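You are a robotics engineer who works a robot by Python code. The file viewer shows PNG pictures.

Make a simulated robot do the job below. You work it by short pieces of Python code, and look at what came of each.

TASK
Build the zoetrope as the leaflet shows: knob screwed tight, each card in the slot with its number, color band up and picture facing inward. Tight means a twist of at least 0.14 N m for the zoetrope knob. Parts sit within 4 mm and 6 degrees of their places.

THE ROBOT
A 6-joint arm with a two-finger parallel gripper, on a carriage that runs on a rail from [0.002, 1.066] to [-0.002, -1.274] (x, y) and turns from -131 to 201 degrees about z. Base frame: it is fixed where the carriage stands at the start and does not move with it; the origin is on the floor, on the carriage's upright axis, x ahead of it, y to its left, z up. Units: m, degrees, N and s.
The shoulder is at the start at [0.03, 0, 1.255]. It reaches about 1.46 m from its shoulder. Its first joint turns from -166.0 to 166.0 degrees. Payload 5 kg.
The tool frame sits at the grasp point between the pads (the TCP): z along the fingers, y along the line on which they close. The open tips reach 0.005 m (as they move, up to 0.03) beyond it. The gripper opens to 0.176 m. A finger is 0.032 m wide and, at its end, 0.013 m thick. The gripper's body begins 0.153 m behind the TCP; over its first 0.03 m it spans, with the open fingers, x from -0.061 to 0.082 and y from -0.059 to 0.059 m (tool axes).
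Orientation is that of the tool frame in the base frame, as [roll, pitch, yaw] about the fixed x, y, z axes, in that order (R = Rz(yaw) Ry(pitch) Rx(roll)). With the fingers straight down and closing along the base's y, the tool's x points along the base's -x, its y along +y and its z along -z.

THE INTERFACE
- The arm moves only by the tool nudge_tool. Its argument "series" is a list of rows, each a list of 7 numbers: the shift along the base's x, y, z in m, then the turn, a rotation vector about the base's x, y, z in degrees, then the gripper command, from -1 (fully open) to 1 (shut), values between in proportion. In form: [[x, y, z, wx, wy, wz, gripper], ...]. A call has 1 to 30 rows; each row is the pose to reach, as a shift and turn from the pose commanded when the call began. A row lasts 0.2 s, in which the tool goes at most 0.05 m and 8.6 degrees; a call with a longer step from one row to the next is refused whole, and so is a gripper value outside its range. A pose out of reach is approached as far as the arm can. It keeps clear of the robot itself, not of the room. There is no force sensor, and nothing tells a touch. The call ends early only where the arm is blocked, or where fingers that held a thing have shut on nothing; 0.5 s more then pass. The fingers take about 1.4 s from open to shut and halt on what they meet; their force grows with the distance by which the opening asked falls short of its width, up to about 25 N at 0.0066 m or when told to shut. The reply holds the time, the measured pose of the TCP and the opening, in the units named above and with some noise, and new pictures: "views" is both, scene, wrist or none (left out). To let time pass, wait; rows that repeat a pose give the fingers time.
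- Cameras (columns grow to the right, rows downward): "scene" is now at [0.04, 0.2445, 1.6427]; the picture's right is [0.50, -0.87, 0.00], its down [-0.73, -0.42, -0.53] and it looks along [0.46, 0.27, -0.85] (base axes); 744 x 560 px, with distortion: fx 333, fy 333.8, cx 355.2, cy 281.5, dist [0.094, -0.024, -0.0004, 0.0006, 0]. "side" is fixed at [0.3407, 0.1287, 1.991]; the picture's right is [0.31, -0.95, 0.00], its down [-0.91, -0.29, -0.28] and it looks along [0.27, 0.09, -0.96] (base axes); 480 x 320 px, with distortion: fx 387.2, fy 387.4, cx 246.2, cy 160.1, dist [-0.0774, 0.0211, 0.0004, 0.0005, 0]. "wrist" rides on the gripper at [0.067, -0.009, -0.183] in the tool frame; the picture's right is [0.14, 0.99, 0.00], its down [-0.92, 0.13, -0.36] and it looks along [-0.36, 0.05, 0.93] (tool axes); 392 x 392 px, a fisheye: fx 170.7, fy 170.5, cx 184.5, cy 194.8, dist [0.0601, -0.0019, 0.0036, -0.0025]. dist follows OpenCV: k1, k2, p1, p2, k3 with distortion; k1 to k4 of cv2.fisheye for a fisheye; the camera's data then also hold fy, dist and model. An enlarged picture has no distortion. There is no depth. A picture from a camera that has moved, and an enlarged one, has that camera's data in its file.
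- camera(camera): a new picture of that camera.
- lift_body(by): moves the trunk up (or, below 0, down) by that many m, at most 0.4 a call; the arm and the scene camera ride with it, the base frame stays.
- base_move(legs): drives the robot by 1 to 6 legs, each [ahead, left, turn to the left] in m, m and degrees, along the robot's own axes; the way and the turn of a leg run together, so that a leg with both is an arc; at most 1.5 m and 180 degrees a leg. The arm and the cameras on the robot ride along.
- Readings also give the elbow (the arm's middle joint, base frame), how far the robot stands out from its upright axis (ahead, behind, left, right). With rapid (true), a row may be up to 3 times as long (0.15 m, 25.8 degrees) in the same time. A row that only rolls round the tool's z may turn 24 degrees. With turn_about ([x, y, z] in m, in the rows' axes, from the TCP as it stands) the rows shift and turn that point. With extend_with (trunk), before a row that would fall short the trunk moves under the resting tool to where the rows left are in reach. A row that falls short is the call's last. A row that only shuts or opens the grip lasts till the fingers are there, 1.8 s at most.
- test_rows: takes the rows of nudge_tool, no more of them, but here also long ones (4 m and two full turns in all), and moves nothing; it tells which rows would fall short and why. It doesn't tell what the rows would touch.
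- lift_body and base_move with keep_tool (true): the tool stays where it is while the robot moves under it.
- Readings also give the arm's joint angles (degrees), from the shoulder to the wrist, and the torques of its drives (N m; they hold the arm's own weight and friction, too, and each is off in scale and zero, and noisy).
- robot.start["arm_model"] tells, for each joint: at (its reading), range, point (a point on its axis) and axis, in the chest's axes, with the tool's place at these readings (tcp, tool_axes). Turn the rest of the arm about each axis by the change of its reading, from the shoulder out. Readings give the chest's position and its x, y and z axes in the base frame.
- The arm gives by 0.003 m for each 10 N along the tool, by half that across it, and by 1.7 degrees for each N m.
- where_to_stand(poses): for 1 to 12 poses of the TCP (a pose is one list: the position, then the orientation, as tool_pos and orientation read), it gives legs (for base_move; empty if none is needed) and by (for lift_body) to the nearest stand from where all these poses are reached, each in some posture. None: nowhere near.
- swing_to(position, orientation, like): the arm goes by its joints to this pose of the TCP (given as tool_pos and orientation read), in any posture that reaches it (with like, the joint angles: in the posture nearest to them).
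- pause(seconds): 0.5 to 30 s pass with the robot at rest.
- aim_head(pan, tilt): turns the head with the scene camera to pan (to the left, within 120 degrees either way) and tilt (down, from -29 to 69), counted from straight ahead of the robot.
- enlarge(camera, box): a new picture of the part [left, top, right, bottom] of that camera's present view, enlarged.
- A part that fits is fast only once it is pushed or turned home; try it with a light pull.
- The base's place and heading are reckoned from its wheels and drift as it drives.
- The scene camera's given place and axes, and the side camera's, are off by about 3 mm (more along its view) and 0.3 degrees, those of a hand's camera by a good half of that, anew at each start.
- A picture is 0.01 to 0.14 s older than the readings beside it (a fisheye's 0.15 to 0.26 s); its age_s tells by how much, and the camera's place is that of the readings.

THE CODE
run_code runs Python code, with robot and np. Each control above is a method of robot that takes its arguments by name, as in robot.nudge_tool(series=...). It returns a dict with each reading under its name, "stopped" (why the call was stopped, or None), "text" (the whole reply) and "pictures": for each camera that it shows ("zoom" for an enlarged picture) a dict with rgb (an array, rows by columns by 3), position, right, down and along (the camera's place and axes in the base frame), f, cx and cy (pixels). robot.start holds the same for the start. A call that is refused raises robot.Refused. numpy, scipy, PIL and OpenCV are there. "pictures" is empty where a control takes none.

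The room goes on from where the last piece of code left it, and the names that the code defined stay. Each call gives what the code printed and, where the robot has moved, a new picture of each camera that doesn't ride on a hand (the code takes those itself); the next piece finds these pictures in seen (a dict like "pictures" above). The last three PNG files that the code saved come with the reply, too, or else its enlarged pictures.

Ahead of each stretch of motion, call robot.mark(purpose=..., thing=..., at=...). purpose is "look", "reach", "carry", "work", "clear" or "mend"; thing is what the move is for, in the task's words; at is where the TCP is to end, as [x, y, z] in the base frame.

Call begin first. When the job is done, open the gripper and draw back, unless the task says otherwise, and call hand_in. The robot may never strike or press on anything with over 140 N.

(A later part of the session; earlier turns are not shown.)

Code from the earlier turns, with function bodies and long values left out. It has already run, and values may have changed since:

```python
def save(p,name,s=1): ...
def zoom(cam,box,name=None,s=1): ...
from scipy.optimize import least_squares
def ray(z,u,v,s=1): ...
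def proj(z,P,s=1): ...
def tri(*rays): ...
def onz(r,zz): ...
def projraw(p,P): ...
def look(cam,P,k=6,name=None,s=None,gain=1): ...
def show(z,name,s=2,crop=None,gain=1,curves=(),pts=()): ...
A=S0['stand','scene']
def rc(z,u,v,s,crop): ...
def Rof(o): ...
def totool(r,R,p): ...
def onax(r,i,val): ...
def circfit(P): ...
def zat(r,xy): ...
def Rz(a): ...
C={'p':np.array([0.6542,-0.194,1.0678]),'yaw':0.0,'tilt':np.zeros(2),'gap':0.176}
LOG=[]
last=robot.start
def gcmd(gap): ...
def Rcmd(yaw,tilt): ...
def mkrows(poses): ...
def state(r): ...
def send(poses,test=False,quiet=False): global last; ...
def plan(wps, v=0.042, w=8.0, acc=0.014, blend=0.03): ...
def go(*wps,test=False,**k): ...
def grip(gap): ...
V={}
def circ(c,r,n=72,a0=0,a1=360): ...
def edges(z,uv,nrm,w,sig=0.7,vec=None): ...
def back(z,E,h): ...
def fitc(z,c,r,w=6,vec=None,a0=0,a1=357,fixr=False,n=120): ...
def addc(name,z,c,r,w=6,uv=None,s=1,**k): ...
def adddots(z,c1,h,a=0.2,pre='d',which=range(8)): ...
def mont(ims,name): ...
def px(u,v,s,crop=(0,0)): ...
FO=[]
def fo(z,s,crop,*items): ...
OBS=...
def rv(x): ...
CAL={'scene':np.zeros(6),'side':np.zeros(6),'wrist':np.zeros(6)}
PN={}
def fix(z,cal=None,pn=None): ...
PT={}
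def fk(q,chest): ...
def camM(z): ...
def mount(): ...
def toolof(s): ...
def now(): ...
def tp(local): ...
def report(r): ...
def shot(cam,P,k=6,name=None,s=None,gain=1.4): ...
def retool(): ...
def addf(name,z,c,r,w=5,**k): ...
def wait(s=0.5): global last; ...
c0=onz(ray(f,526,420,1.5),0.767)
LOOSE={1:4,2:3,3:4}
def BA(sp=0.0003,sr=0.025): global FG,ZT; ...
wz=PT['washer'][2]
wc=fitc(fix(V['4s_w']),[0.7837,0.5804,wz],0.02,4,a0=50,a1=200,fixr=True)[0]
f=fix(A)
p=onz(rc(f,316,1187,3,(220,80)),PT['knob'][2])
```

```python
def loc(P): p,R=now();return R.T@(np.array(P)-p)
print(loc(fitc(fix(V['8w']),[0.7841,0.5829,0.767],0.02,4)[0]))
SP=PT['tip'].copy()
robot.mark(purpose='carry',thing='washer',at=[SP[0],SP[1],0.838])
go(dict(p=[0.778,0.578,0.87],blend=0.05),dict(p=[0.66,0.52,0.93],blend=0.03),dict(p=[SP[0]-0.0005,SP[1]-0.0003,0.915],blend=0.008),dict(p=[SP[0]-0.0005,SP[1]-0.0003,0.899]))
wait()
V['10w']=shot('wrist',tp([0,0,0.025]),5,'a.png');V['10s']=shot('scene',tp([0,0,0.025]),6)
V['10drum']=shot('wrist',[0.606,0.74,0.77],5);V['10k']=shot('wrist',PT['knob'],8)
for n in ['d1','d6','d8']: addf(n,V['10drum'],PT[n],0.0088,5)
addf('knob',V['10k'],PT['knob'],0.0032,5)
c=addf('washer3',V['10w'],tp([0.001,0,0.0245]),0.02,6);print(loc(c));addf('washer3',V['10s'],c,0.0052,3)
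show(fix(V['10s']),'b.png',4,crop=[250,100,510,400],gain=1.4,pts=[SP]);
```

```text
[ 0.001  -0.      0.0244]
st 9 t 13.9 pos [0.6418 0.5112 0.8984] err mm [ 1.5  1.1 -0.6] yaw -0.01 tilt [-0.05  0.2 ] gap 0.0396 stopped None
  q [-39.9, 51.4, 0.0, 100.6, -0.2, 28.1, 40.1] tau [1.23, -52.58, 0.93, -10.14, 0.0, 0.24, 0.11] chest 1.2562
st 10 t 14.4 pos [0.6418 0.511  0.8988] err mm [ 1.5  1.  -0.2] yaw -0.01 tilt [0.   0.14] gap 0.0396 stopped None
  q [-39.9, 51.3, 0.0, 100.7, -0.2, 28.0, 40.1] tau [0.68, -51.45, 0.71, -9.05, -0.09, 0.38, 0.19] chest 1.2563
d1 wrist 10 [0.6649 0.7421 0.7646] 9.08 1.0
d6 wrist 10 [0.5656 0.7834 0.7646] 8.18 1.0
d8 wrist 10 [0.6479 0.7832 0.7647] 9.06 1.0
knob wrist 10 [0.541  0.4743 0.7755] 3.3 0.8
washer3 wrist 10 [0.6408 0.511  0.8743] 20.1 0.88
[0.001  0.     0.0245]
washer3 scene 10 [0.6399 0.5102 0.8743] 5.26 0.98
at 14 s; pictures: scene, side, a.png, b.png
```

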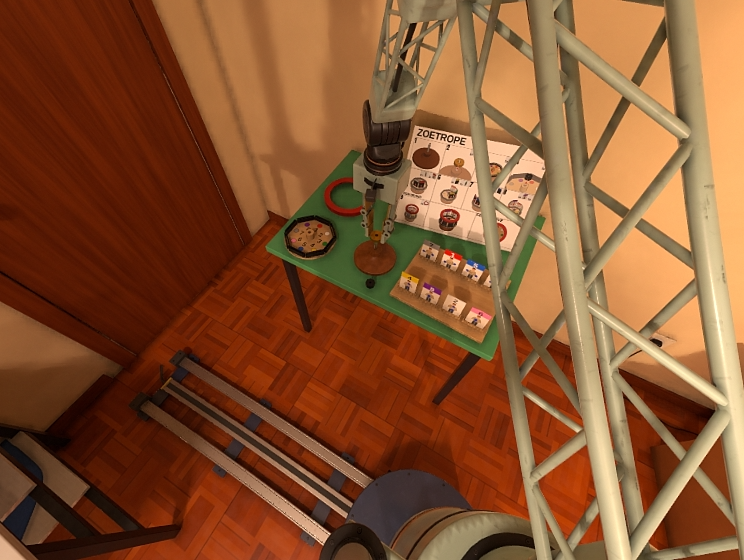

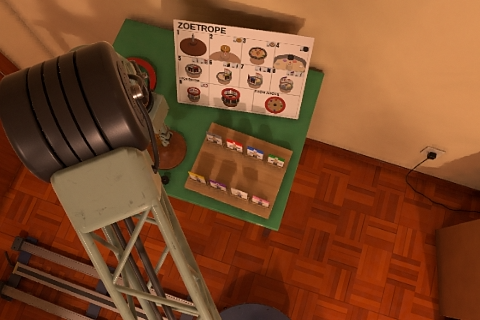

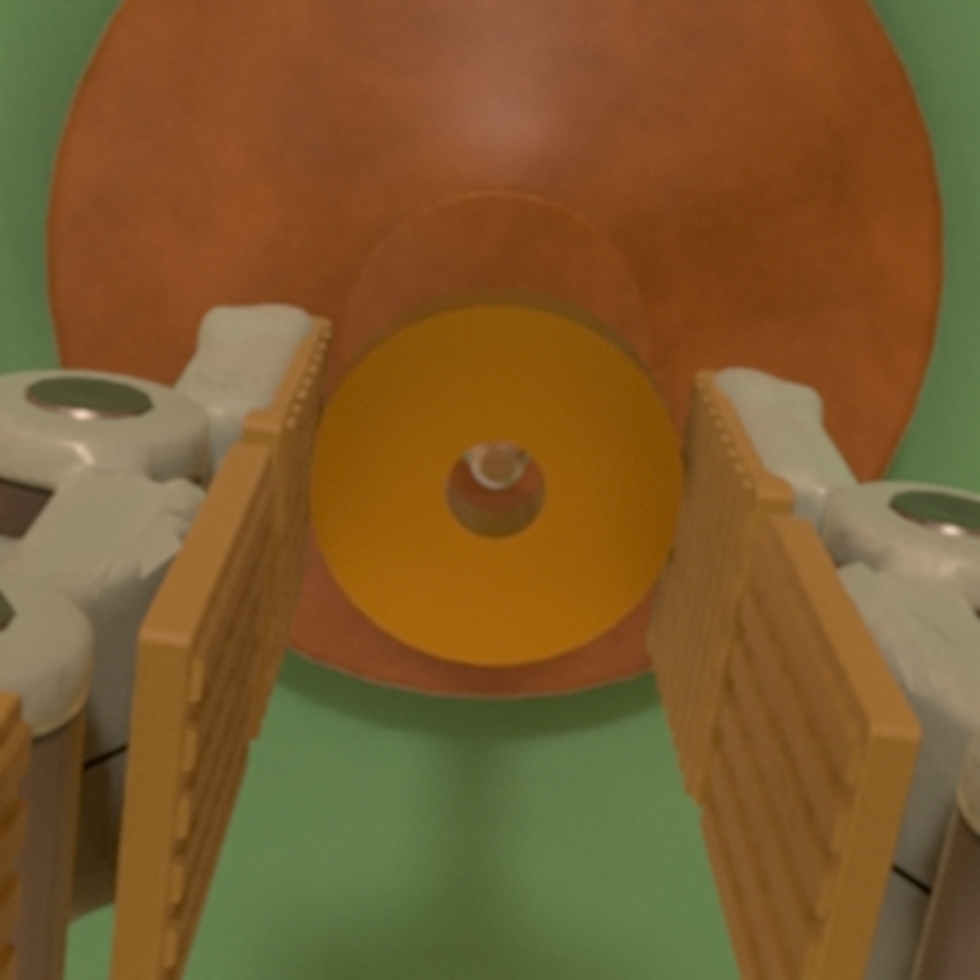

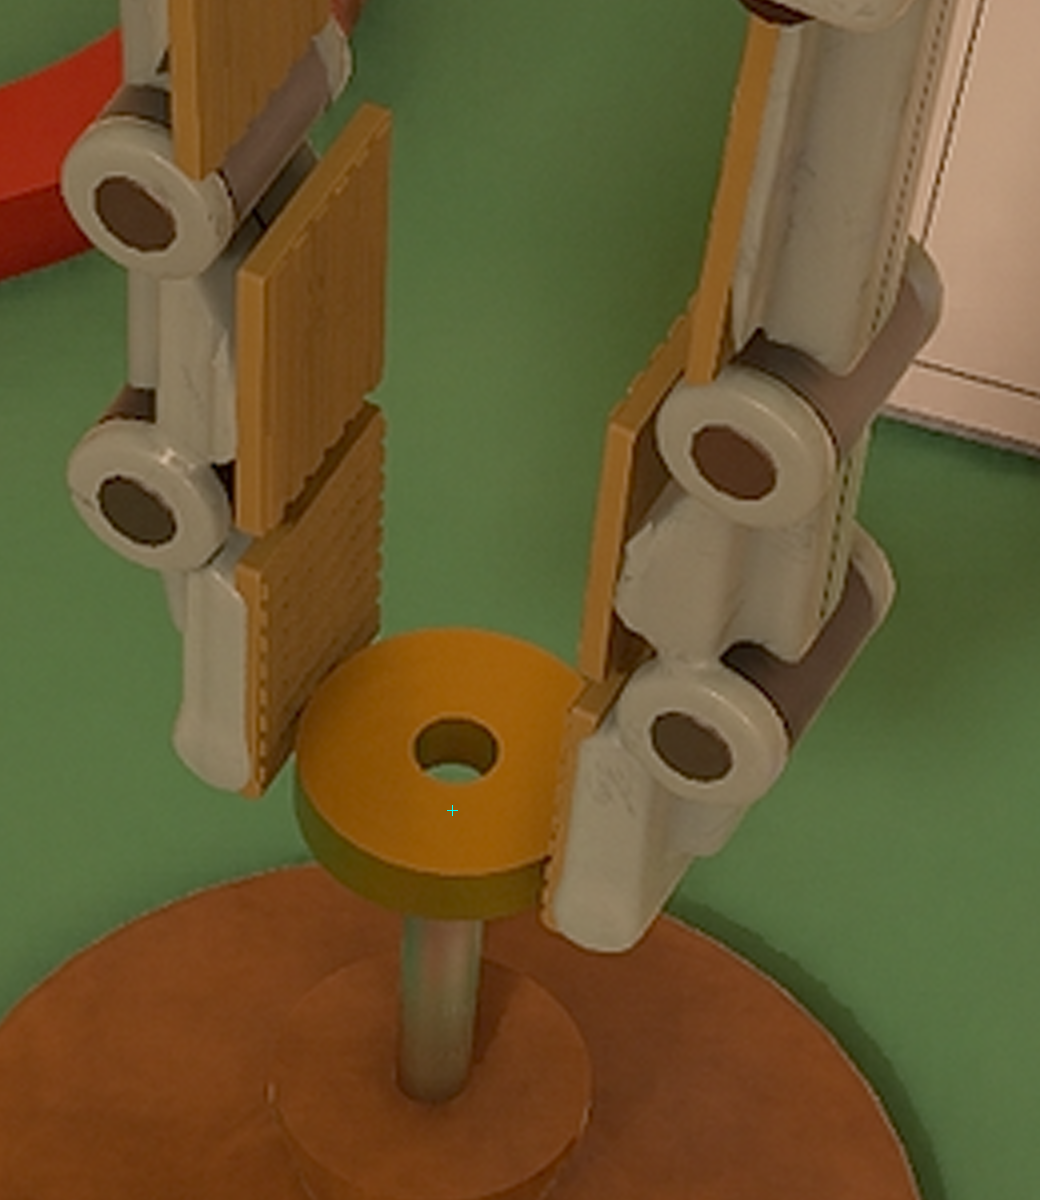

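```python
fo(V['10s'],4,(250,100),('j1',1,137,512),('j2',1,135,215),('j1',-1,692,747),('j2',-1,734,462))
fo(V['10w'],2.5,(0,0),('t+',-1,331,321),('t+',1,696,374),('t-',1,646,637),('j1',-1,88,399))
OBS.append(('tip',V['10w'],px(497,464,2.5)))
BA()
print(PT['washer3']-PT['tip'])
f=fix(A);cr=(220,80);print('ped top',zat(rc(f,413,510,3,cr),PT['tip'][:2]),'shoulder',zat(rc(f,426,360,3,cr),PT['tip'][:2]))
for n in ['2sp','4sp','6sp']: print(fitc(fix(V[n]),[*PT['tip'][:2],0.8045],0.021,6))
print(fitc(fix(A),[*PT['tip'][:2],0.8045],0.021,3))
```

```text
cost 43.24978847260181 195
scene [ 5.08 -1.07 -2.08] [ 0.104 -0.003  0.258]
side [ 1.65  0.82 -0.13] [ 0.128 -0.137 -0.052]
wrist [0.14 0.15 0.67] [ 0.076 -0.109 -0.034]
stop 0 [0.05 0.11 0.03] [ 0.012  0.004 -0.008]
stop 1 [-0.53 -0.55  0.38] [-0.208  0.038  0.103]
stop 2 [ 0.87  1.03 -1.32] [-0.025  0.087  0.052]
stop 3 [0.64 0.65 1.76] [ 0.001  0.073 -0.028]
stop 4 [0.18 0.03 0.66] [ 0.002  0.007 -0.012]
stop 6 [-0.1   0.28 -0.41] [ 0.009 -0.03  -0.014]
stop 10 [-0.25 -0.77 -0.15] [-0.012  0.     0.011]
d1 [0.6644 0.7407 0.7653] [0.36 0.41 1.78]
d2 [0.6474 0.6997 0.7652] [0.38 0.4  1.79]
d6 [0.5654 0.7817 0.7654] [0.34 0.39 1.74]
d7 [0.6064 0.7981 0.7652] [0.38 0.45 1.77]
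d8 [0.6475 0.7817 0.7654] [0.34 0.41 1.76]
knob [0.5408 0.4736 0.7762] [0.31 0.24 1.72]
leafc [0.82   0.5261 0.7698] [0.61 0.27 1.97]
leafd [0.8807 0.1298 0.7757] [1.53 0.45 2.51]
tip [0.6411 0.5105 0.862 ] [0.27 0.22 1.72]
washer [0.7538 0.5122 0.7667] [0.34 0.26 1.78]
washer2 [0.7838 0.5813 0.7674] [0.44 0.28 1.88]
washer3 [0.6403 0.5103 0.8748] [0.38 0.26 1.78]
[0.0156 0.0171 0.0179 0.0437 0.0172 0.0192 0.0937] {0: array([0.0042, 0.1765]), 1: array([0.0252, 0.1018]), 2: array([0.0288, 0.0623]), 4: array([0.0291, 0.0583]), 6: array([0.0292, 0.0582]), 10: array([0.0292, 0.0392])}
big tip wrist 1 [0.38   2.2001]
big knob wrist 6 [0.9123 2.5889]
big j1 side 0 [-2.1638  0.0346]
[-0.0009 -0.0003  0.0128]
ped top 0.8079016849442469 shoulder 0.8490646520830553
(array([0.6406, 0.5106, 0.8045]), np.float64(0.021345217128827816), 0.8166666666666667)
(array([0.6403, 0.5108, 0.8045]), np.float64(0.02143778824139233), 0.7)
(array([0.6397, 0.5093, 0.8045]), np.float64(0.021483366768006114), 0.675)
(array([0.6438, 0.5118, 0.8045]), np.float64(0.021101602669890154), 0.8166666666666667)
at 14 s; pictures: none, as the robot has not moved
```

```python
SP=PT['tip'].copy()
go(dict(p=C['p']+[0.0007,0.0002,-0.015]))
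V['11w']=shot('wrist',tp([0,0,0.025]),5,'a.png')
f=fix(V['11w']);c=fitc(f,tp([0.001,0,0.024]),0.02,6);t=fitc(f,SP,0.002,6);print(c,t,c[0]-t[0])
```

```text
st 11 t 15.4 pos [0.643  0.5098 0.8854] err mm [ 2.  -0.5  1.4] yaw -0.02 tilt [-0.07  0.03] gap 0.0396 stopped None
  q [-39.8, 52.5, 0.0, 100.4, -0.2, 27.2, 40.0] tau [1.79, -51.72, 1.97, -9.3, -0.2, -0.29, 0.13] chest 1.2563
(array([0.6419, 0.5098, 0.8614]), np.float64(0.020046571645371842), 0.8916666666666667) (array([0.6411, 0.5103, 0.862 ]), np.float64(0.002978758065009447), 0.55) [ 0.0008 -0.0006 -0.0006]
at 15 s; pictures: scene, side, a.png
```

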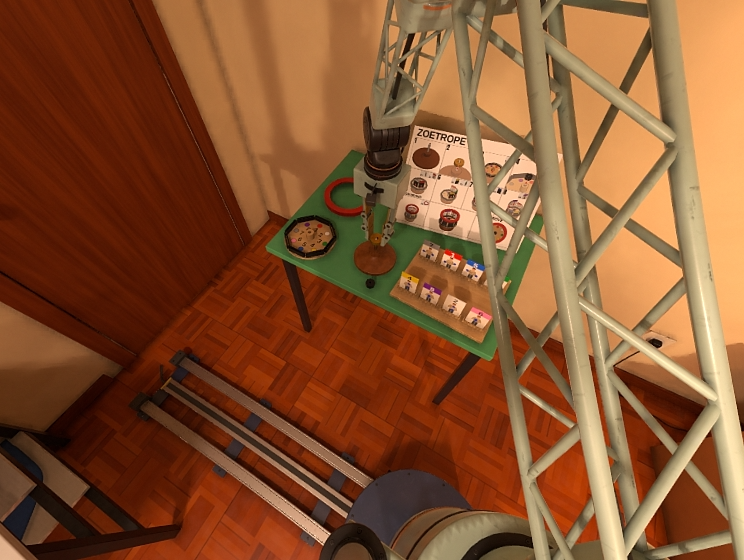

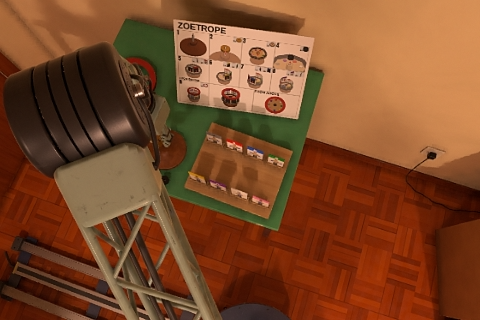

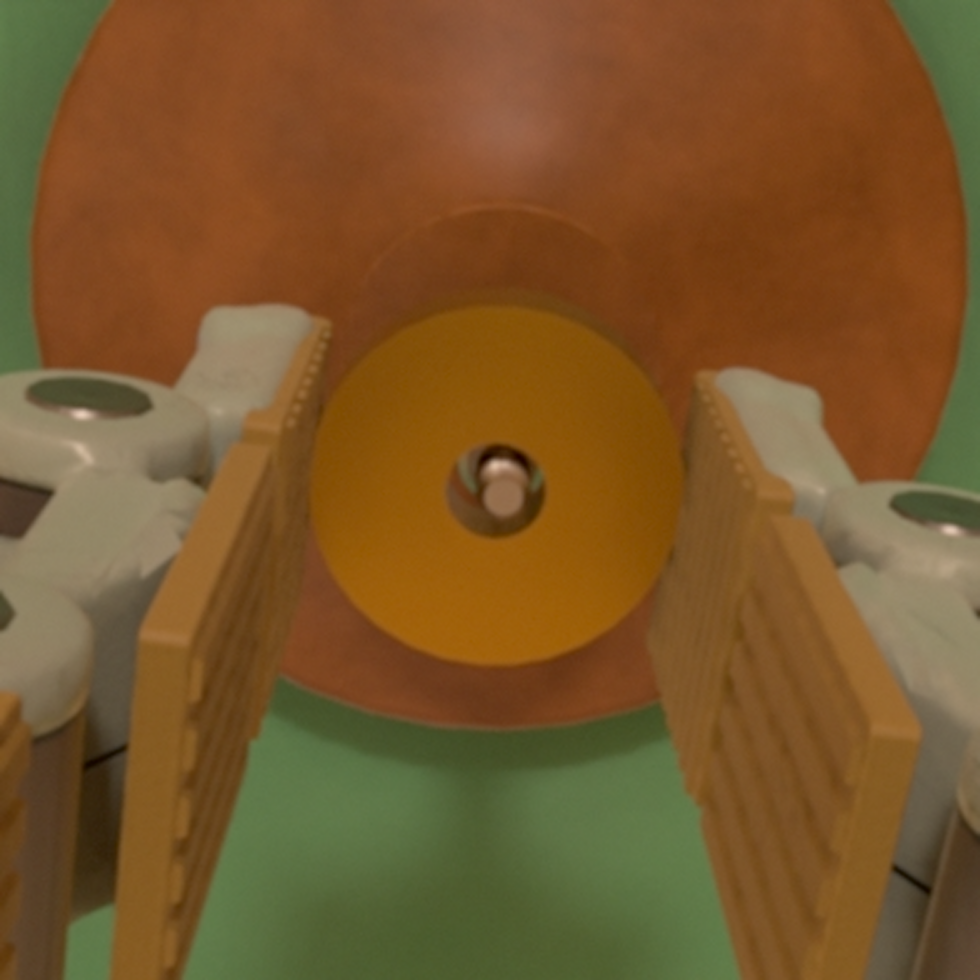

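```python
go(dict(p=C['p']+[-0.0004,0.0005,-0.003],blend=0.001),dict(p=[C['p'][0]-0.0004,C['p'][1]+0.0005,0.8405]),v=0.008,acc=0.003)
V['12w']=shot('wrist',tp([0,0,0.025]),5,'a.png');V['12s']=shot('scene',tp([0,0,0.025]),6)
f=fix(V['12w']);c=fitc(f,tp([0.001,0,0.024]),0.02,6);t=fitc(f,SP,0.002,6);print(c,t,c[0]-t[0])
show(fix(V['12s']),'b.png',4,crop=[250,140,510,400],gain=1.4,pts=[SP]);
```

```text
st 12 t 17.5 pos [0.6428 0.5113 0.841 ] err mm [2.3 0.6 0.5] yaw -0.04 tilt [-0.2  -0.01] gap 0.0396 stopped None
  q [-39.9, 55.7, 0.0, 99.9, -0.6, 24.5, 40.5] tau [-2.63, -49.23, 0.88, -8.64, 0.73, 0.19, -0.04] chest 1.2563
(array([0.6417, 0.5112, 0.817 ]), np.float64(0.02006652689592728), 0.8166666666666667) (array([0.6417, 0.511 , 0.862 ]), np.float64(0.002843182054937182), 0.575) [ 0.      0.0002 -0.045 ]
at 18 s; pictures: scene, side, a.png, b.png
```

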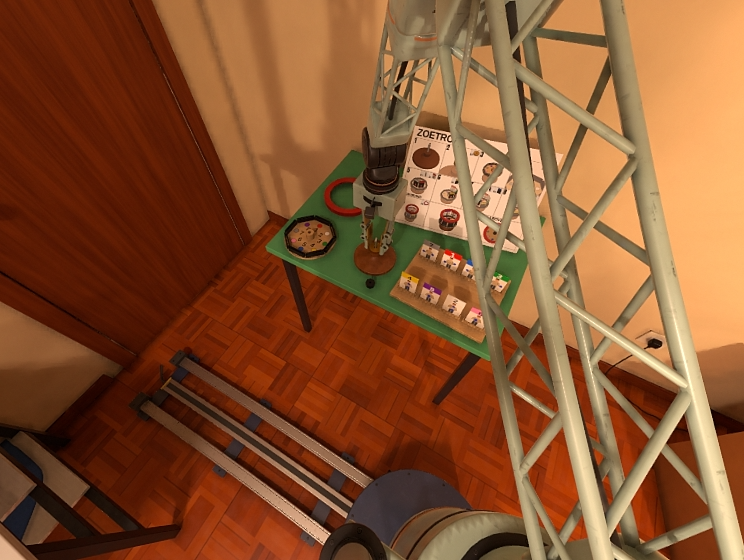

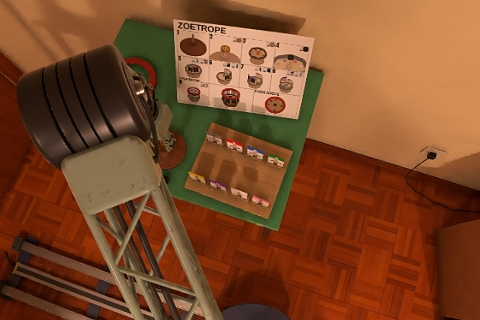

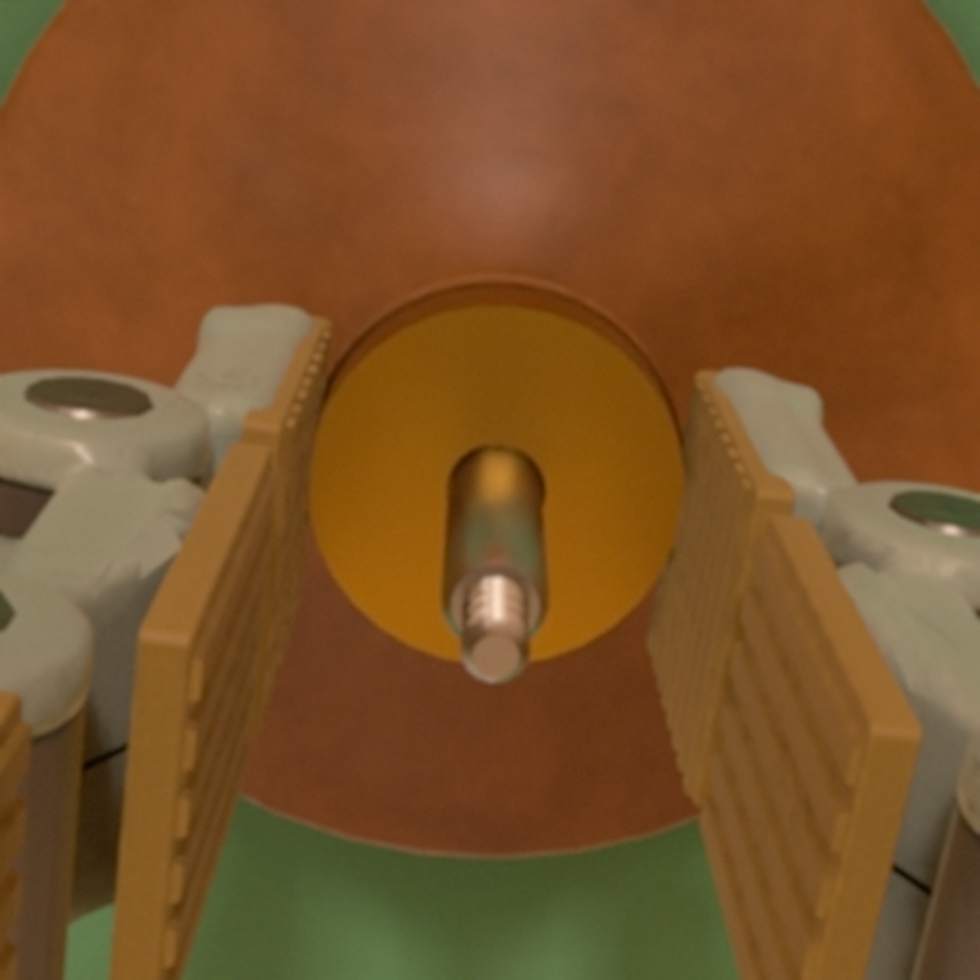

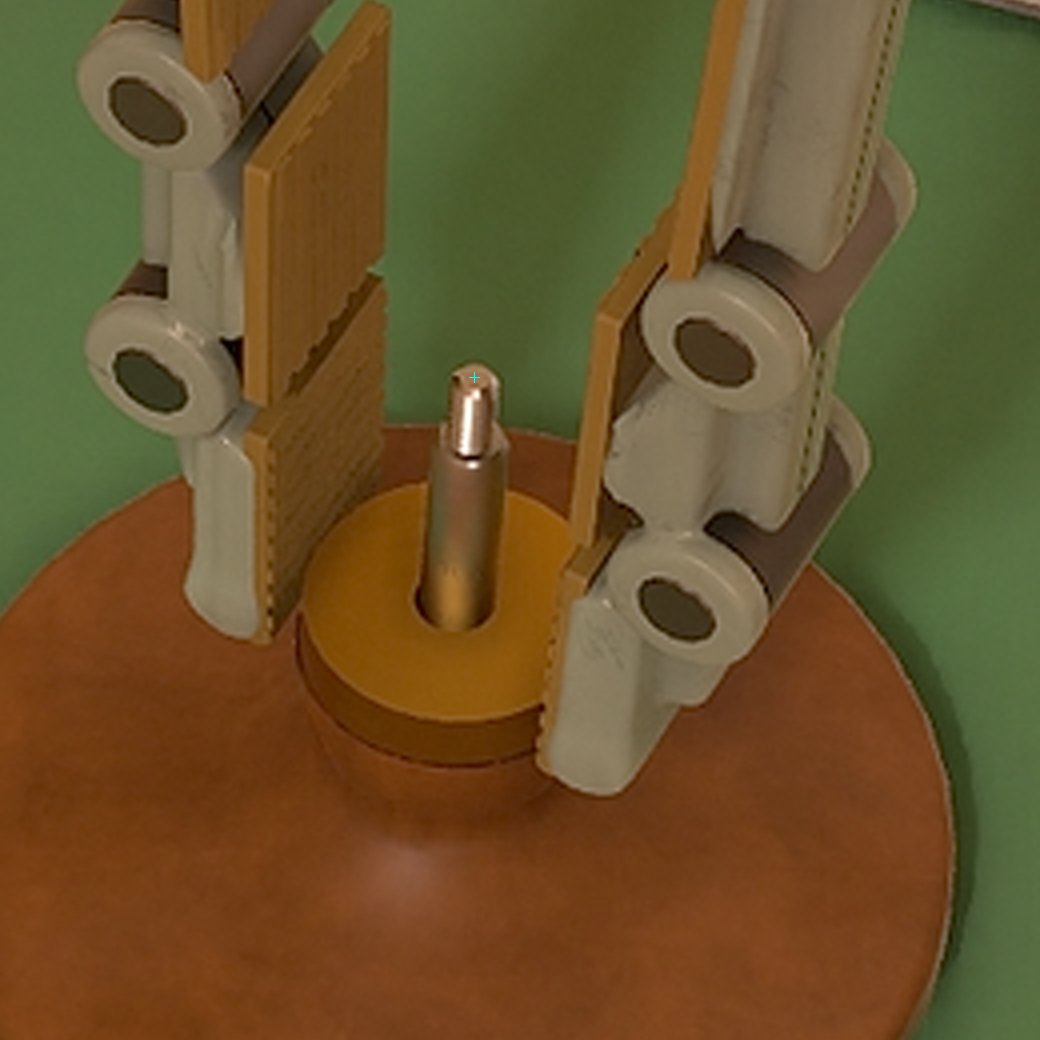

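```python
go(dict(p=C['p']+[0,0,-0.0015]))
DC=np.array([0.6064,0.7407,0.7653]);OFF=np.array([0.0013,0.0005,0])
robot.mark(purpose='clear',thing='washer',at=[SP[0],SP[1],0.92])
grip(0.056)
robot.mark(purpose='reach',thing='drum',at=[DC[0],DC[1],0.80])
go(dict(p=[C['p'][0],C['p'][1],0.925],blend=0.035),dict(p=np.r_[DC[0],DC[1]-0.005,0.905]-OFF,blend=0.05),dict(p=np.r_[DC[:2],0.83]-OFF))
wait()
V['16w']=shot('wrist',DC+[0,0,0.02],2.4,'a.png');V['16h']=shot('wrist',DC+[0,0,0.025],6);V['16s']=shot('scene',DC+[0,0,0.03],6)
V['16sp']=shot('wrist',[0.641,0.5105,0.835],7,'b.png')
addf('hub',V['16h'],DC+[0,0,0.025],0.0052,8);addf('hub',V['16s'],DC+[0,0,0.025],0.0052,3);addf('hub',V['4drum'],DC+[0,0,0.025],0.0052,5);addf('hub',V['10drum'],DC+[0,0,0.025],0.0052,5)
V['16s5']=shot('wrist',DC+[-0.078,0,0.015],6,'c.png',gain=2.5)
```

```text
st 13 t 18.0 pos [0.6428 0.5113 0.841 ] err mm [2.2 0.6 2. ] yaw -0.01 tilt [-0.15 -0.03] gap 0.0396 stopped None
  q [-39.9, 55.7, 0.0, 99.9, -0.5, 24.4, 40.5] tau [-3.67, -46.57, -0.09, -7.97, 0.67, -0.28, 0.27] chest 1.2564
st 14 t 18.8 pos [0.6406 0.5118 0.837 ] err mm [-0.  1. -2.] yaw 0.01 tilt [-0.15  0.05] gap 0.0556 stopped None
  q [-40.0, 56.0, 0.0, 99.9, -0.6, 24.2, 40.6] tau [0.05, -52.35, 2.03, -8.42, 0.21, 0.16, 0.25] chest 1.2562
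st 15 t 21.7 pos [0.6066 0.7385 0.8305] err mm [ 1.5 -1.7  0.5] yaw 0.09 tilt [0.12 0.03] gap 0.0556 stopped None
  q [-52.0, 64.0, 0.0, 76.8, -0.1, 39.2, 52.1] tau [-0.52, -57.89, 1.82, -13.74, 0.01, 0.33, 0.09] chest 1.2563
st 16 t 22.2 pos [0.6066 0.7386 0.8308] err mm [ 1.5 -1.6  0.8] yaw 0.08 tilt [0.18 0.  ] gap 0.0556 stopped None
  q [-52.0, 64.0, 0.0, 76.8, 0.0, 39.1, 52.0] tau [0.56, -58.44, 2.31, -12.51, -0.18, -0.07, -0.14] chest 1.2563
hub wrist 16 [0.6065 0.7414 0.7903] 5.21 1.0
hub scene 16 [0.6064 0.7406 0.7903] 5.28 1.0
hub wrist 4 [0.6063 0.7406 0.7903] 4.84 1.0
hub wrist 10 [0.6066 0.7408 0.7903] 4.97 1.0
at 22 s; pictures: scene, side, a.png, b.png, c.png
```

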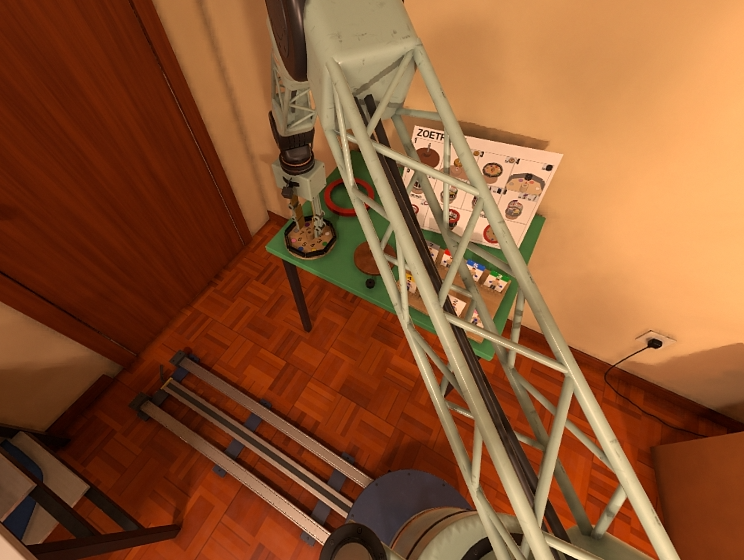

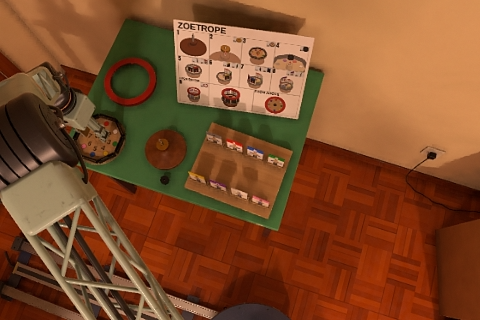

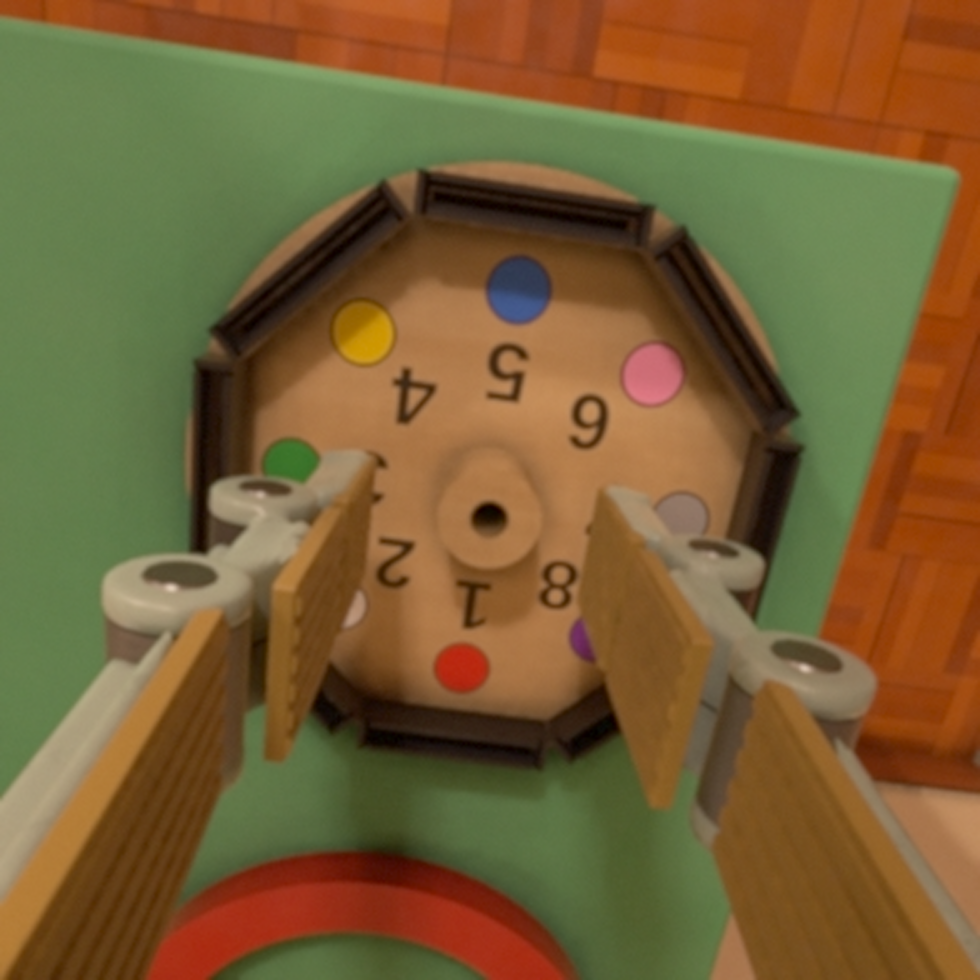

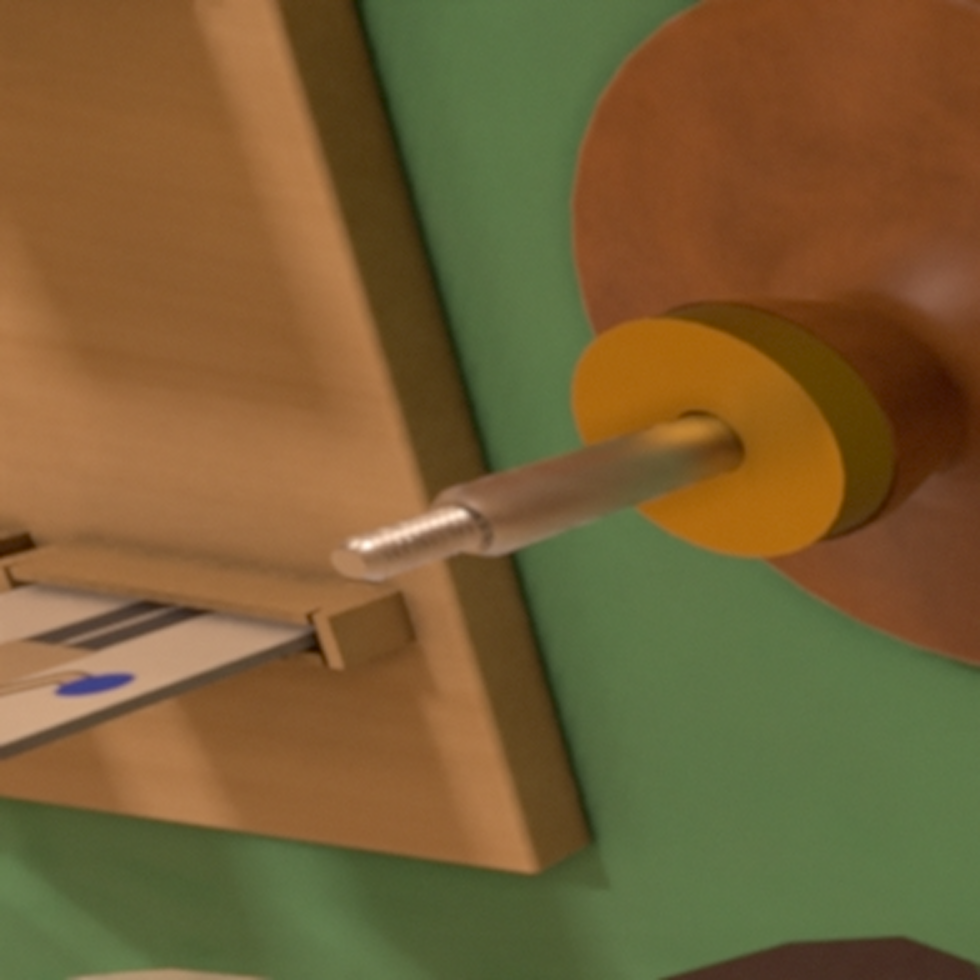

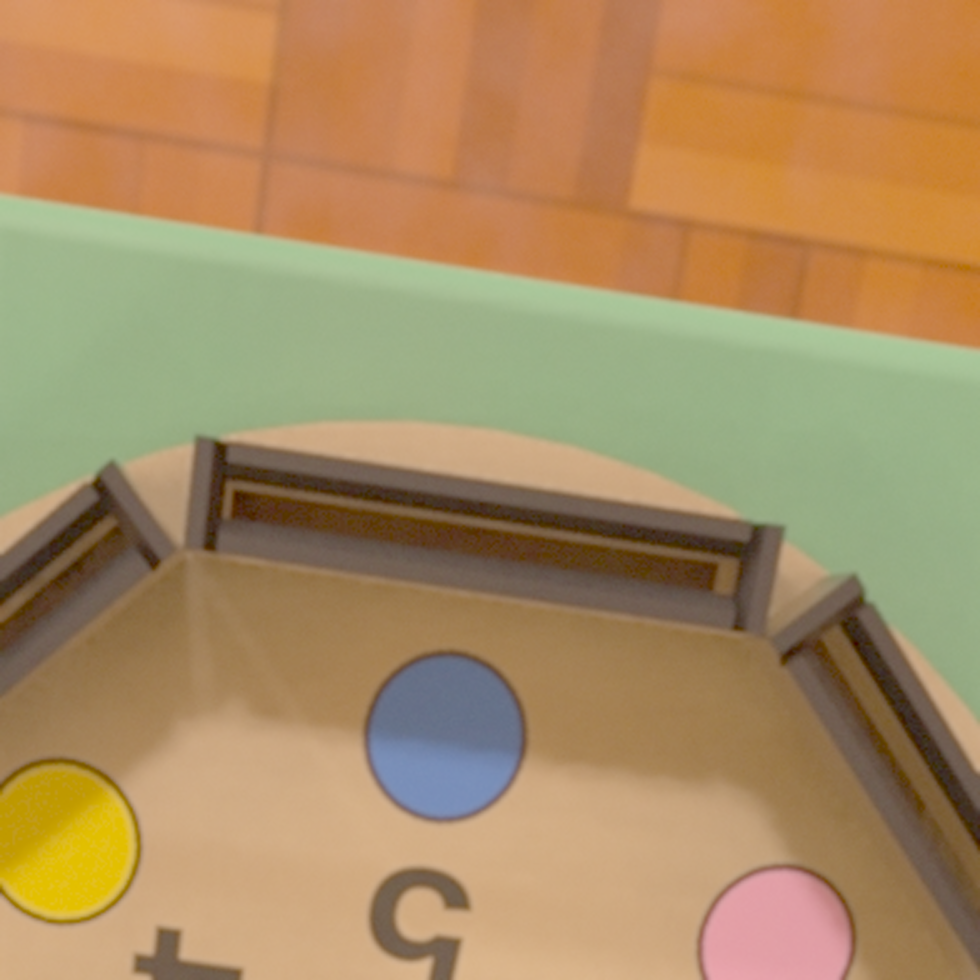

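```python
OBS.append(('tip',V['16sp'],px(347,561,2.5)))
V['16d1']=shot('wrist',PT['d1'],6);V['16k']=shot('wrist',PT['knob'],10)
addf('d1',V['16d1'],PT['d1'],0.0088,5);addf('d6',V['16w'],PT['d6'],0.0088,4);addf('knob',V['16k'],PT['knob'],0.0032,5)
BA()
DC=np.r_[PT['hub'][:2],np.mean([PT[n][2] for n in ['d1','d2','d6','d7','d8']])];SP=PT['tip'].copy();print(DC)
f=fix(V['16s5'])
for n,u,v,h in [('floor outerL',226,481,0),('floor outerR',738,558,0),('floor innerL',222,517,0.012),('floor innerR',732,596,0.012),('wall in foot L',216,549,0),('wall in foot R',732,627,0),('wall out top L',226,443,0.016),('wall out top R',750,523,0.016),('wall out top in L',224,459,0.016),('endL',197,435,0.018),('endLi',216,438,0.018),('endR',785,527,0.018),('endRi',764,525,0.018),('endL2',186,546,0.018)]:
    print(n,np.round((onz(ray(f,u,v,2.5),DC[2]+h)-DC)*1000,1))
f=fix(V['16sp'])
for h in (0.815,0.817): print(fitc(f,[*SP[:2],h],0.02,5))
print('shoulder',zat(ray(f,468,527,2.5),SP[:2]))
V['16ring']=shot('wrist',[0.80,0.725,0.775],3,'a.png')
```

```text
d1 wrist 16 [0.6645 0.7414 0.7653] 9.07 1.0
d6 wrist 16 [0.5652 0.7822 0.7654] 8.07 1.0
knob wrist 16 [0.5409 0.4747 0.7762] 3.17 1.0
cost 47.721609134870434 208
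scene [ 4.85 -1.22 -2.38] [ 0.093 -0.002  0.27 ]
side [ 1.87  0.75 -0.27] [ 0.123 -0.15  -0.043]
wrist [0.16 0.14 0.75] [ 0.081 -0.117 -0.031]
stop 0 [-0.    0.06  0.07] [ 0.015  0.004 -0.006]
stop 1 [-0.54 -0.49  0.39] [-0.202  0.036  0.099]
stop 2 [ 0.89  1.17 -1.39] [-0.01   0.073  0.045]
stop 3 [0.65 0.8  1.64] [ 0.017  0.058 -0.035]
stop 4 [0.21 0.18 0.56] [ 0.007 -0.001 -0.018]
stop 6 [-0.05  0.45 -0.49] [ 0.01  -0.033 -0.016]
stop 10 [-0.25 -0.58 -0.18] [-0.009 -0.001  0.01 ]
stop 16 [-0.02 -0.3   0.07] [-0.016  0.014  0.008]
d1 [0.6646 0.741  0.765 ] [0.32 0.28 1.75]
d2 [0.6475 0.7    0.7649] [0.35 0.35 1.78]
d6 [0.5654 0.782  0.7651] [0.31 0.32 1.73]
d7 [0.6065 0.7985 0.7649] [0.35 0.39 1.76]
d8 [0.6475 0.782  0.7651] [0.31 0.35 1.75]
hub [0.6065 0.7411 0.79  ] [0.3  0.28 1.74]
knob [0.5408 0.4738 0.7759] [0.29 0.21 1.71]
leafc [0.8201 0.5263 0.7696] [0.6  0.26 1.97]
leafd [0.8808 0.1298 0.7753] [1.52 0.45 2.5 ]
tip [0.6411 0.5107 0.8618] [0.26 0.19 1.72]
washer [0.7539 0.5123 0.7664] [0.33 0.25 1.78]
washer2 [0.7838 0.5815 0.7672] [0.43 0.27 1.88]
washer3 [0.6403 0.5105 0.8746] [0.37 0.23 1.78]
[0.0156 0.0171 0.0179 0.0437 0.0172 0.0192 0.0937] {0: array([0.0043, 0.1765]), 1: array([0.0253, 0.1018]), 2: array([0.0289, 0.0623]), 4: array([0.0292, 0.0583]), 6: array([0.0293, 0.0583]), 10: array([0.0293, 0.0392])}
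big tip wrist 1 [0.4148 2.1115]
big knob wrist 6 [1.1783 3.0519]
big j1 side 0 [-2.1153  0.0605]
[0.6065 0.7411 0.765 ]
floor outerL [-80.5 -27.1   0. ]
floor outerR [-80.6  28.3   0. ]
floor innerL [-76.5 -26.5  12. ]
floor innerR [-76.4  26.4  12. ]
wall in foot L [-73.7 -27.4   0. ]
wall in foot R [-73.7  29.1   0. ]
wall out top L [-83.  -26.7  16. ]
wall out top R [-83.1  26.1  16. ]
wall out top in L [-81.6 -26.7  16. ]
endL [-83.2 -29.5  18. ]
endLi [-83.2 -27.6  18. ]
endR [-83.1  29.3  18. ]
endRi [-83.   27.2  18. ]
endL2 [-73.1 -29.4  18. ]
(array([0.642 , 0.5088, 0.815 ]), np.float64(0.020280528396775212), 0.9416666666666667)
(array([0.6409, 0.511 , 0.817 ]), np.float64(0.020076641715636508), 0.9416666666666667)
shoulder 0.8492959932522939
at 22 s; pictures: a.png
```

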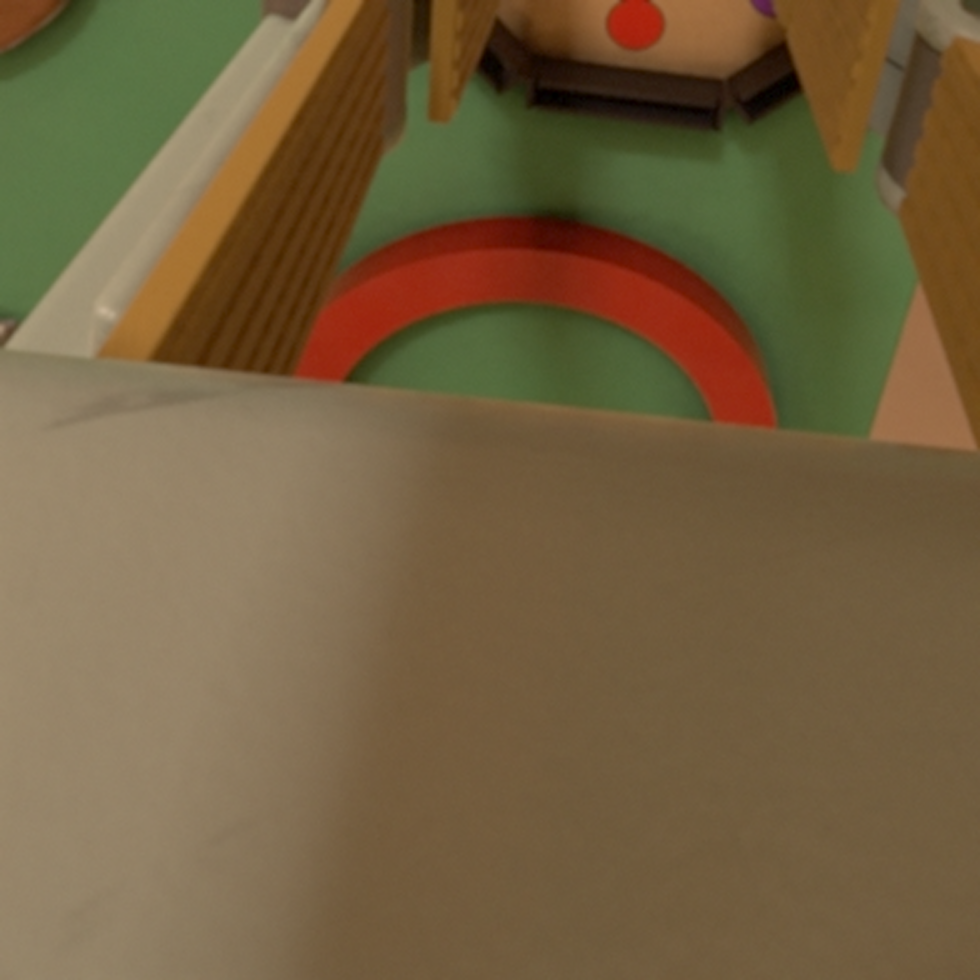

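```python
OFF=np.array([0.0012,0.0002,-0.0004])
robot.mark(purpose='reach',thing='drum',at=[DC[0],DC[1],0.7995])
go(dict(p=np.r_[DC[:2],0.7995]-OFF+[0,0.0005,0],gap=0.042))
grip(0.018)
V['18h']=shot('wrist',DC+[0,0,0.025],6);hl=loc(fitc(fix(V['18h']),PT['hub'],0.0052,8)[0]);print(hl)
assert 0.024<last['finger_gap']<0.03
robot.mark(purpose='carry',thing='drum',at=[SP[0],SP[1],0.858])
tgt=np.r_[SP[0]+hl[0],SP[1]-hl[1],0.9085]-OFF
go(dict(p=C['p']+[0,-0.004,0.125],blend=0.05),dict(p=tgt+[0,0,0.025],blend=0.02),dict(p=tgt))
wait()
V['20h']=shot('wrist',tp(hl),6,'a.png');V['20s']=shot('scene',tp([0,0,0.04]),6);V['20k']=shot('wrist',PT['knob'],8)
c=addf('hub2',V['20h'],tp(hl),0.0052,6);print(loc(c));addf('hub2',V['20s'],c,0.0052,3);addf('knob',V['20k'],PT['knob'],0.0032,5)
show(fix(V['20s']),'b.png',2.5,crop=[160,80,600,480],gain=1.4,pts=[SP]);
```

```text
st 17 t 23.2 pos [0.606  0.7388 0.8004] err mm [ 0.7 -2.6  0.5] yaw -0.03 tilt [0.07 0.16] gap 0.0419 stopped None
  q [-52.1, 66.2, 0.0, 75.8, 0.0, 38.1, 52.1] tau [-1.13, -58.97, -1.16, -13.82, 0.23, 0.03, 0.18] chest 1.2563
st 18 t 23.9 pos [0.6068 0.7397 0.7991] err mm [ 1.5 -1.7 -0.8] yaw 0.04 tilt [-0.05  0.12] gap 0.0279 stopped None
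  q [-52.1, 66.2, 0.0, 75.8, 0.0, 38.0, 52.1] tau [0.75, -59.73, 1.4, -13.49, 0.14, -0.18, 0.01] chest 1.2563
[-0.0001 -0.0001  0.0091]
st 19 t 26.7 pos [0.6424 0.5105 0.9073] err mm [ 2.5 -0.1 -1.6] yaw 0.01 tilt [-0.03  0.08] gap 0.0279 stopped None
  q [-39.8, 50.6, 0.0, 100.7, -0.1, 28.7, 40.0] tau [-1.58, -50.41, -0.62, -9.73, -0.05, 0.25, 0.2] chest 1.2563
st 20 t 27.2 pos [0.6423 0.5104 0.9077] err mm [ 2.5 -0.2 -1.2] yaw -0.00 tilt [0.05 0.06] gap 0.0279 stopped None
  q [-39.8, 50.6, 0.0, 100.8, 0.0, 28.7, 39.9] tau [1.27, -50.48, 2.23, -8.7, 0.14, 0.13, 0.2] chest 1.2563
hub2 wrist 20 [0.6425 0.5104 0.8986] 5.25 1.0
[-0.0002 -0.      0.0091]
hub2 scene 20 [0.6415 0.5103 0.8986] 5.28 1.0
knob wrist 20 [0.5423 0.4743 0.7759] 3.3 0.77
at 27 s; pictures: scene, side, a.png, b.png
```

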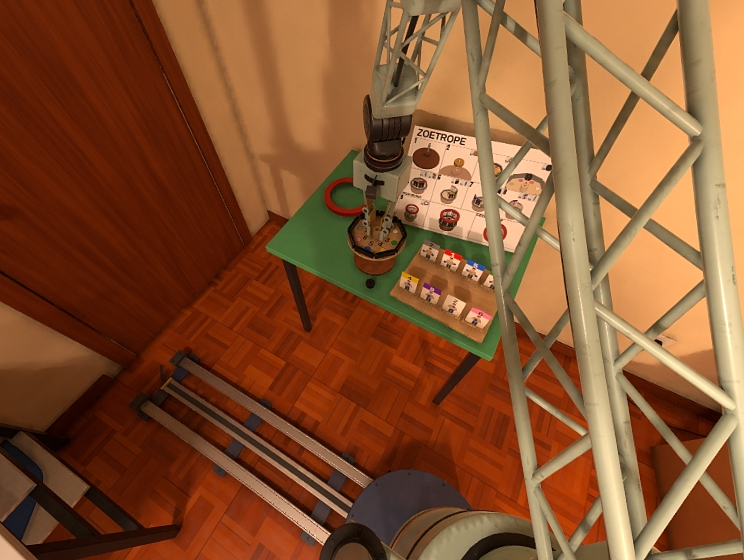

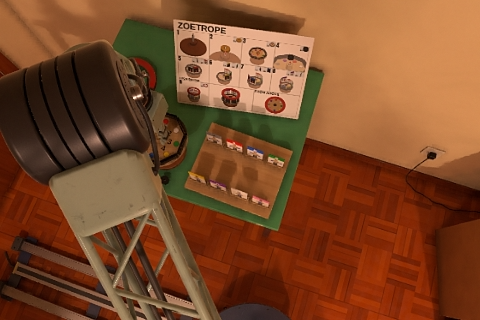

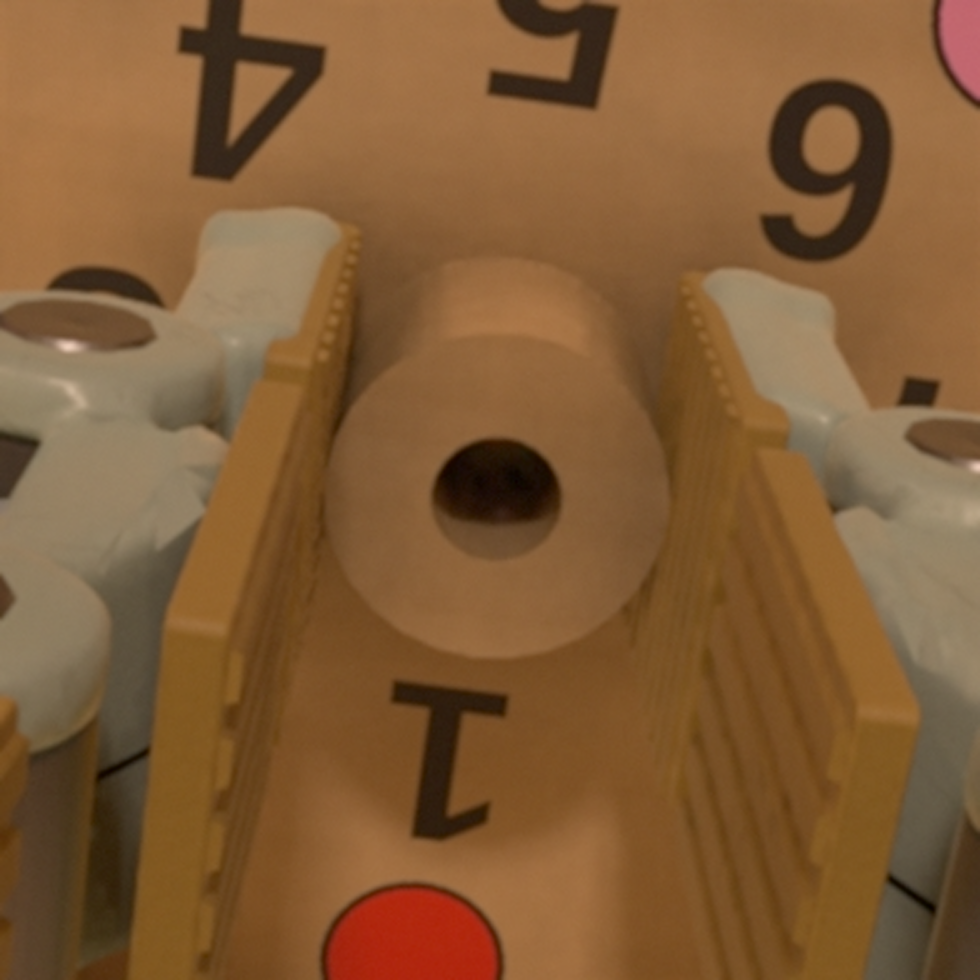

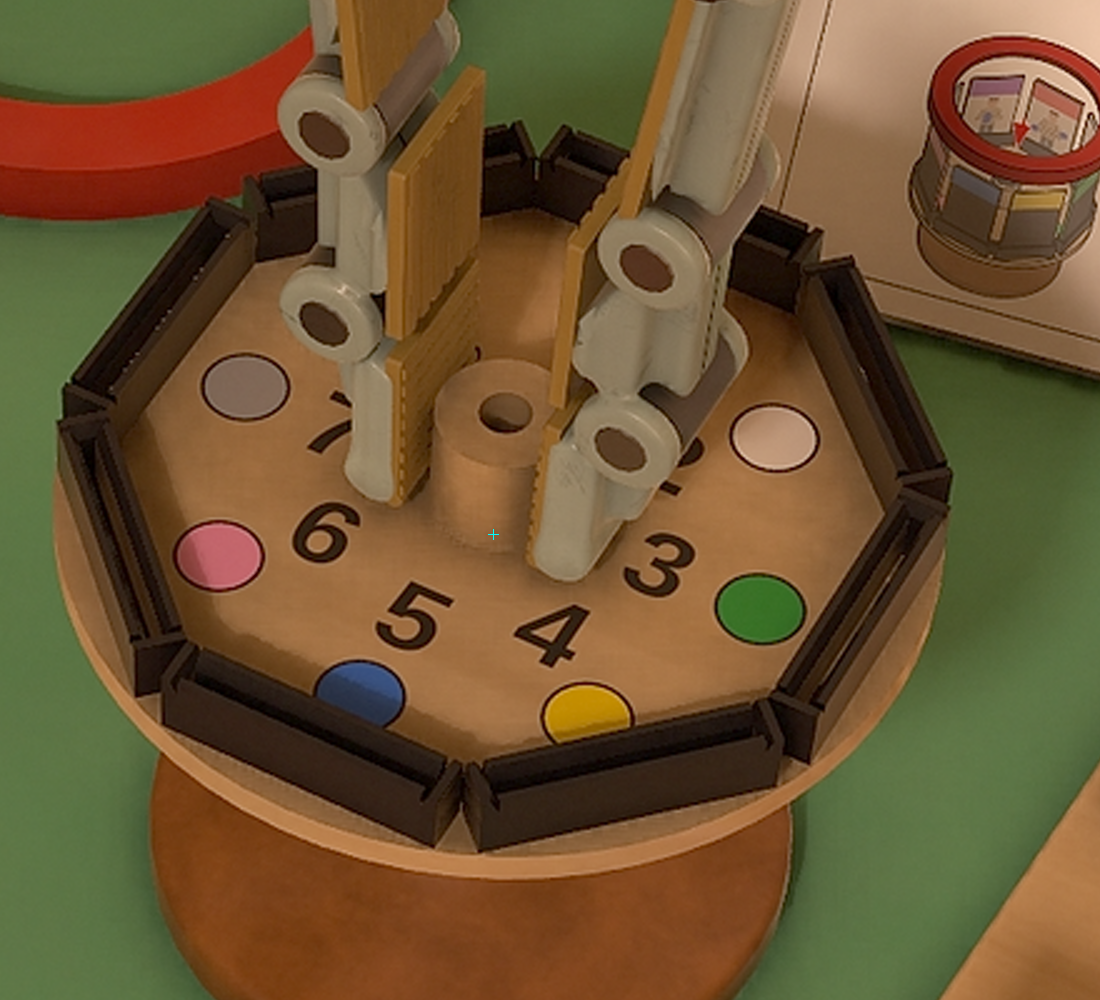

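```python
go(dict(p=C['p']+[-0.0006,0.0002,-0.004],blend=0.001),dict(p=[C['p'][0]-0.0006,C['p'][1]+0.0002,0.884]),v=0.007,acc=0.003)
p,_=now()
if p[2]<0.887:
    go(dict(p=[C['p'][0],C['p'][1],0.8572]),v=0.008,acc=0.003)
V['22h']=shot('wrist',tp(hl),6,'a.png');V['22s']=shot('scene',tp([0,0,0.04]),6)
print(fitc(fix(V['22h']),tp(hl),0.014,6))
show(fix(V['22s']),'b.png',2.5,crop=[160,80,600,480],gain=1.4,pts=[SP]);
```

```text
st 21 t 28.8 pos [0.6408 0.5113 0.8825] err mm [ 1.6  0.5 -1.5] yaw 0.07 tilt [ 0.26 -0.11] gap 0.0279 stopped None
  q [-39.9, 52.3, 0.0, 101.0, -0.1, 26.3, 40.1] tau [-0.68, -52.85, -0.86, -8.01, 0.33, 1.87, 0.13] chest 1.2563
st 22 t 30.3 pos [0.6418 0.5112 0.8587] err mm [2.6 0.4 1.5] yaw -0.09 tilt [0.12 0.01] gap 0.0279 stopped None
  q [-39.8, 54.3, 0.0, 100.5, 0.1, 25.1, 39.8] tau [1.05, -49.14, 1.42, -6.47, 0.16, 0.3, -0.27] chest 1.2563
(array([0.6418, 0.5113, 0.8496]), np.float64(0.013998496145504), 0.925)
at 30 s; pictures: scene, side, a.png, b.png
```

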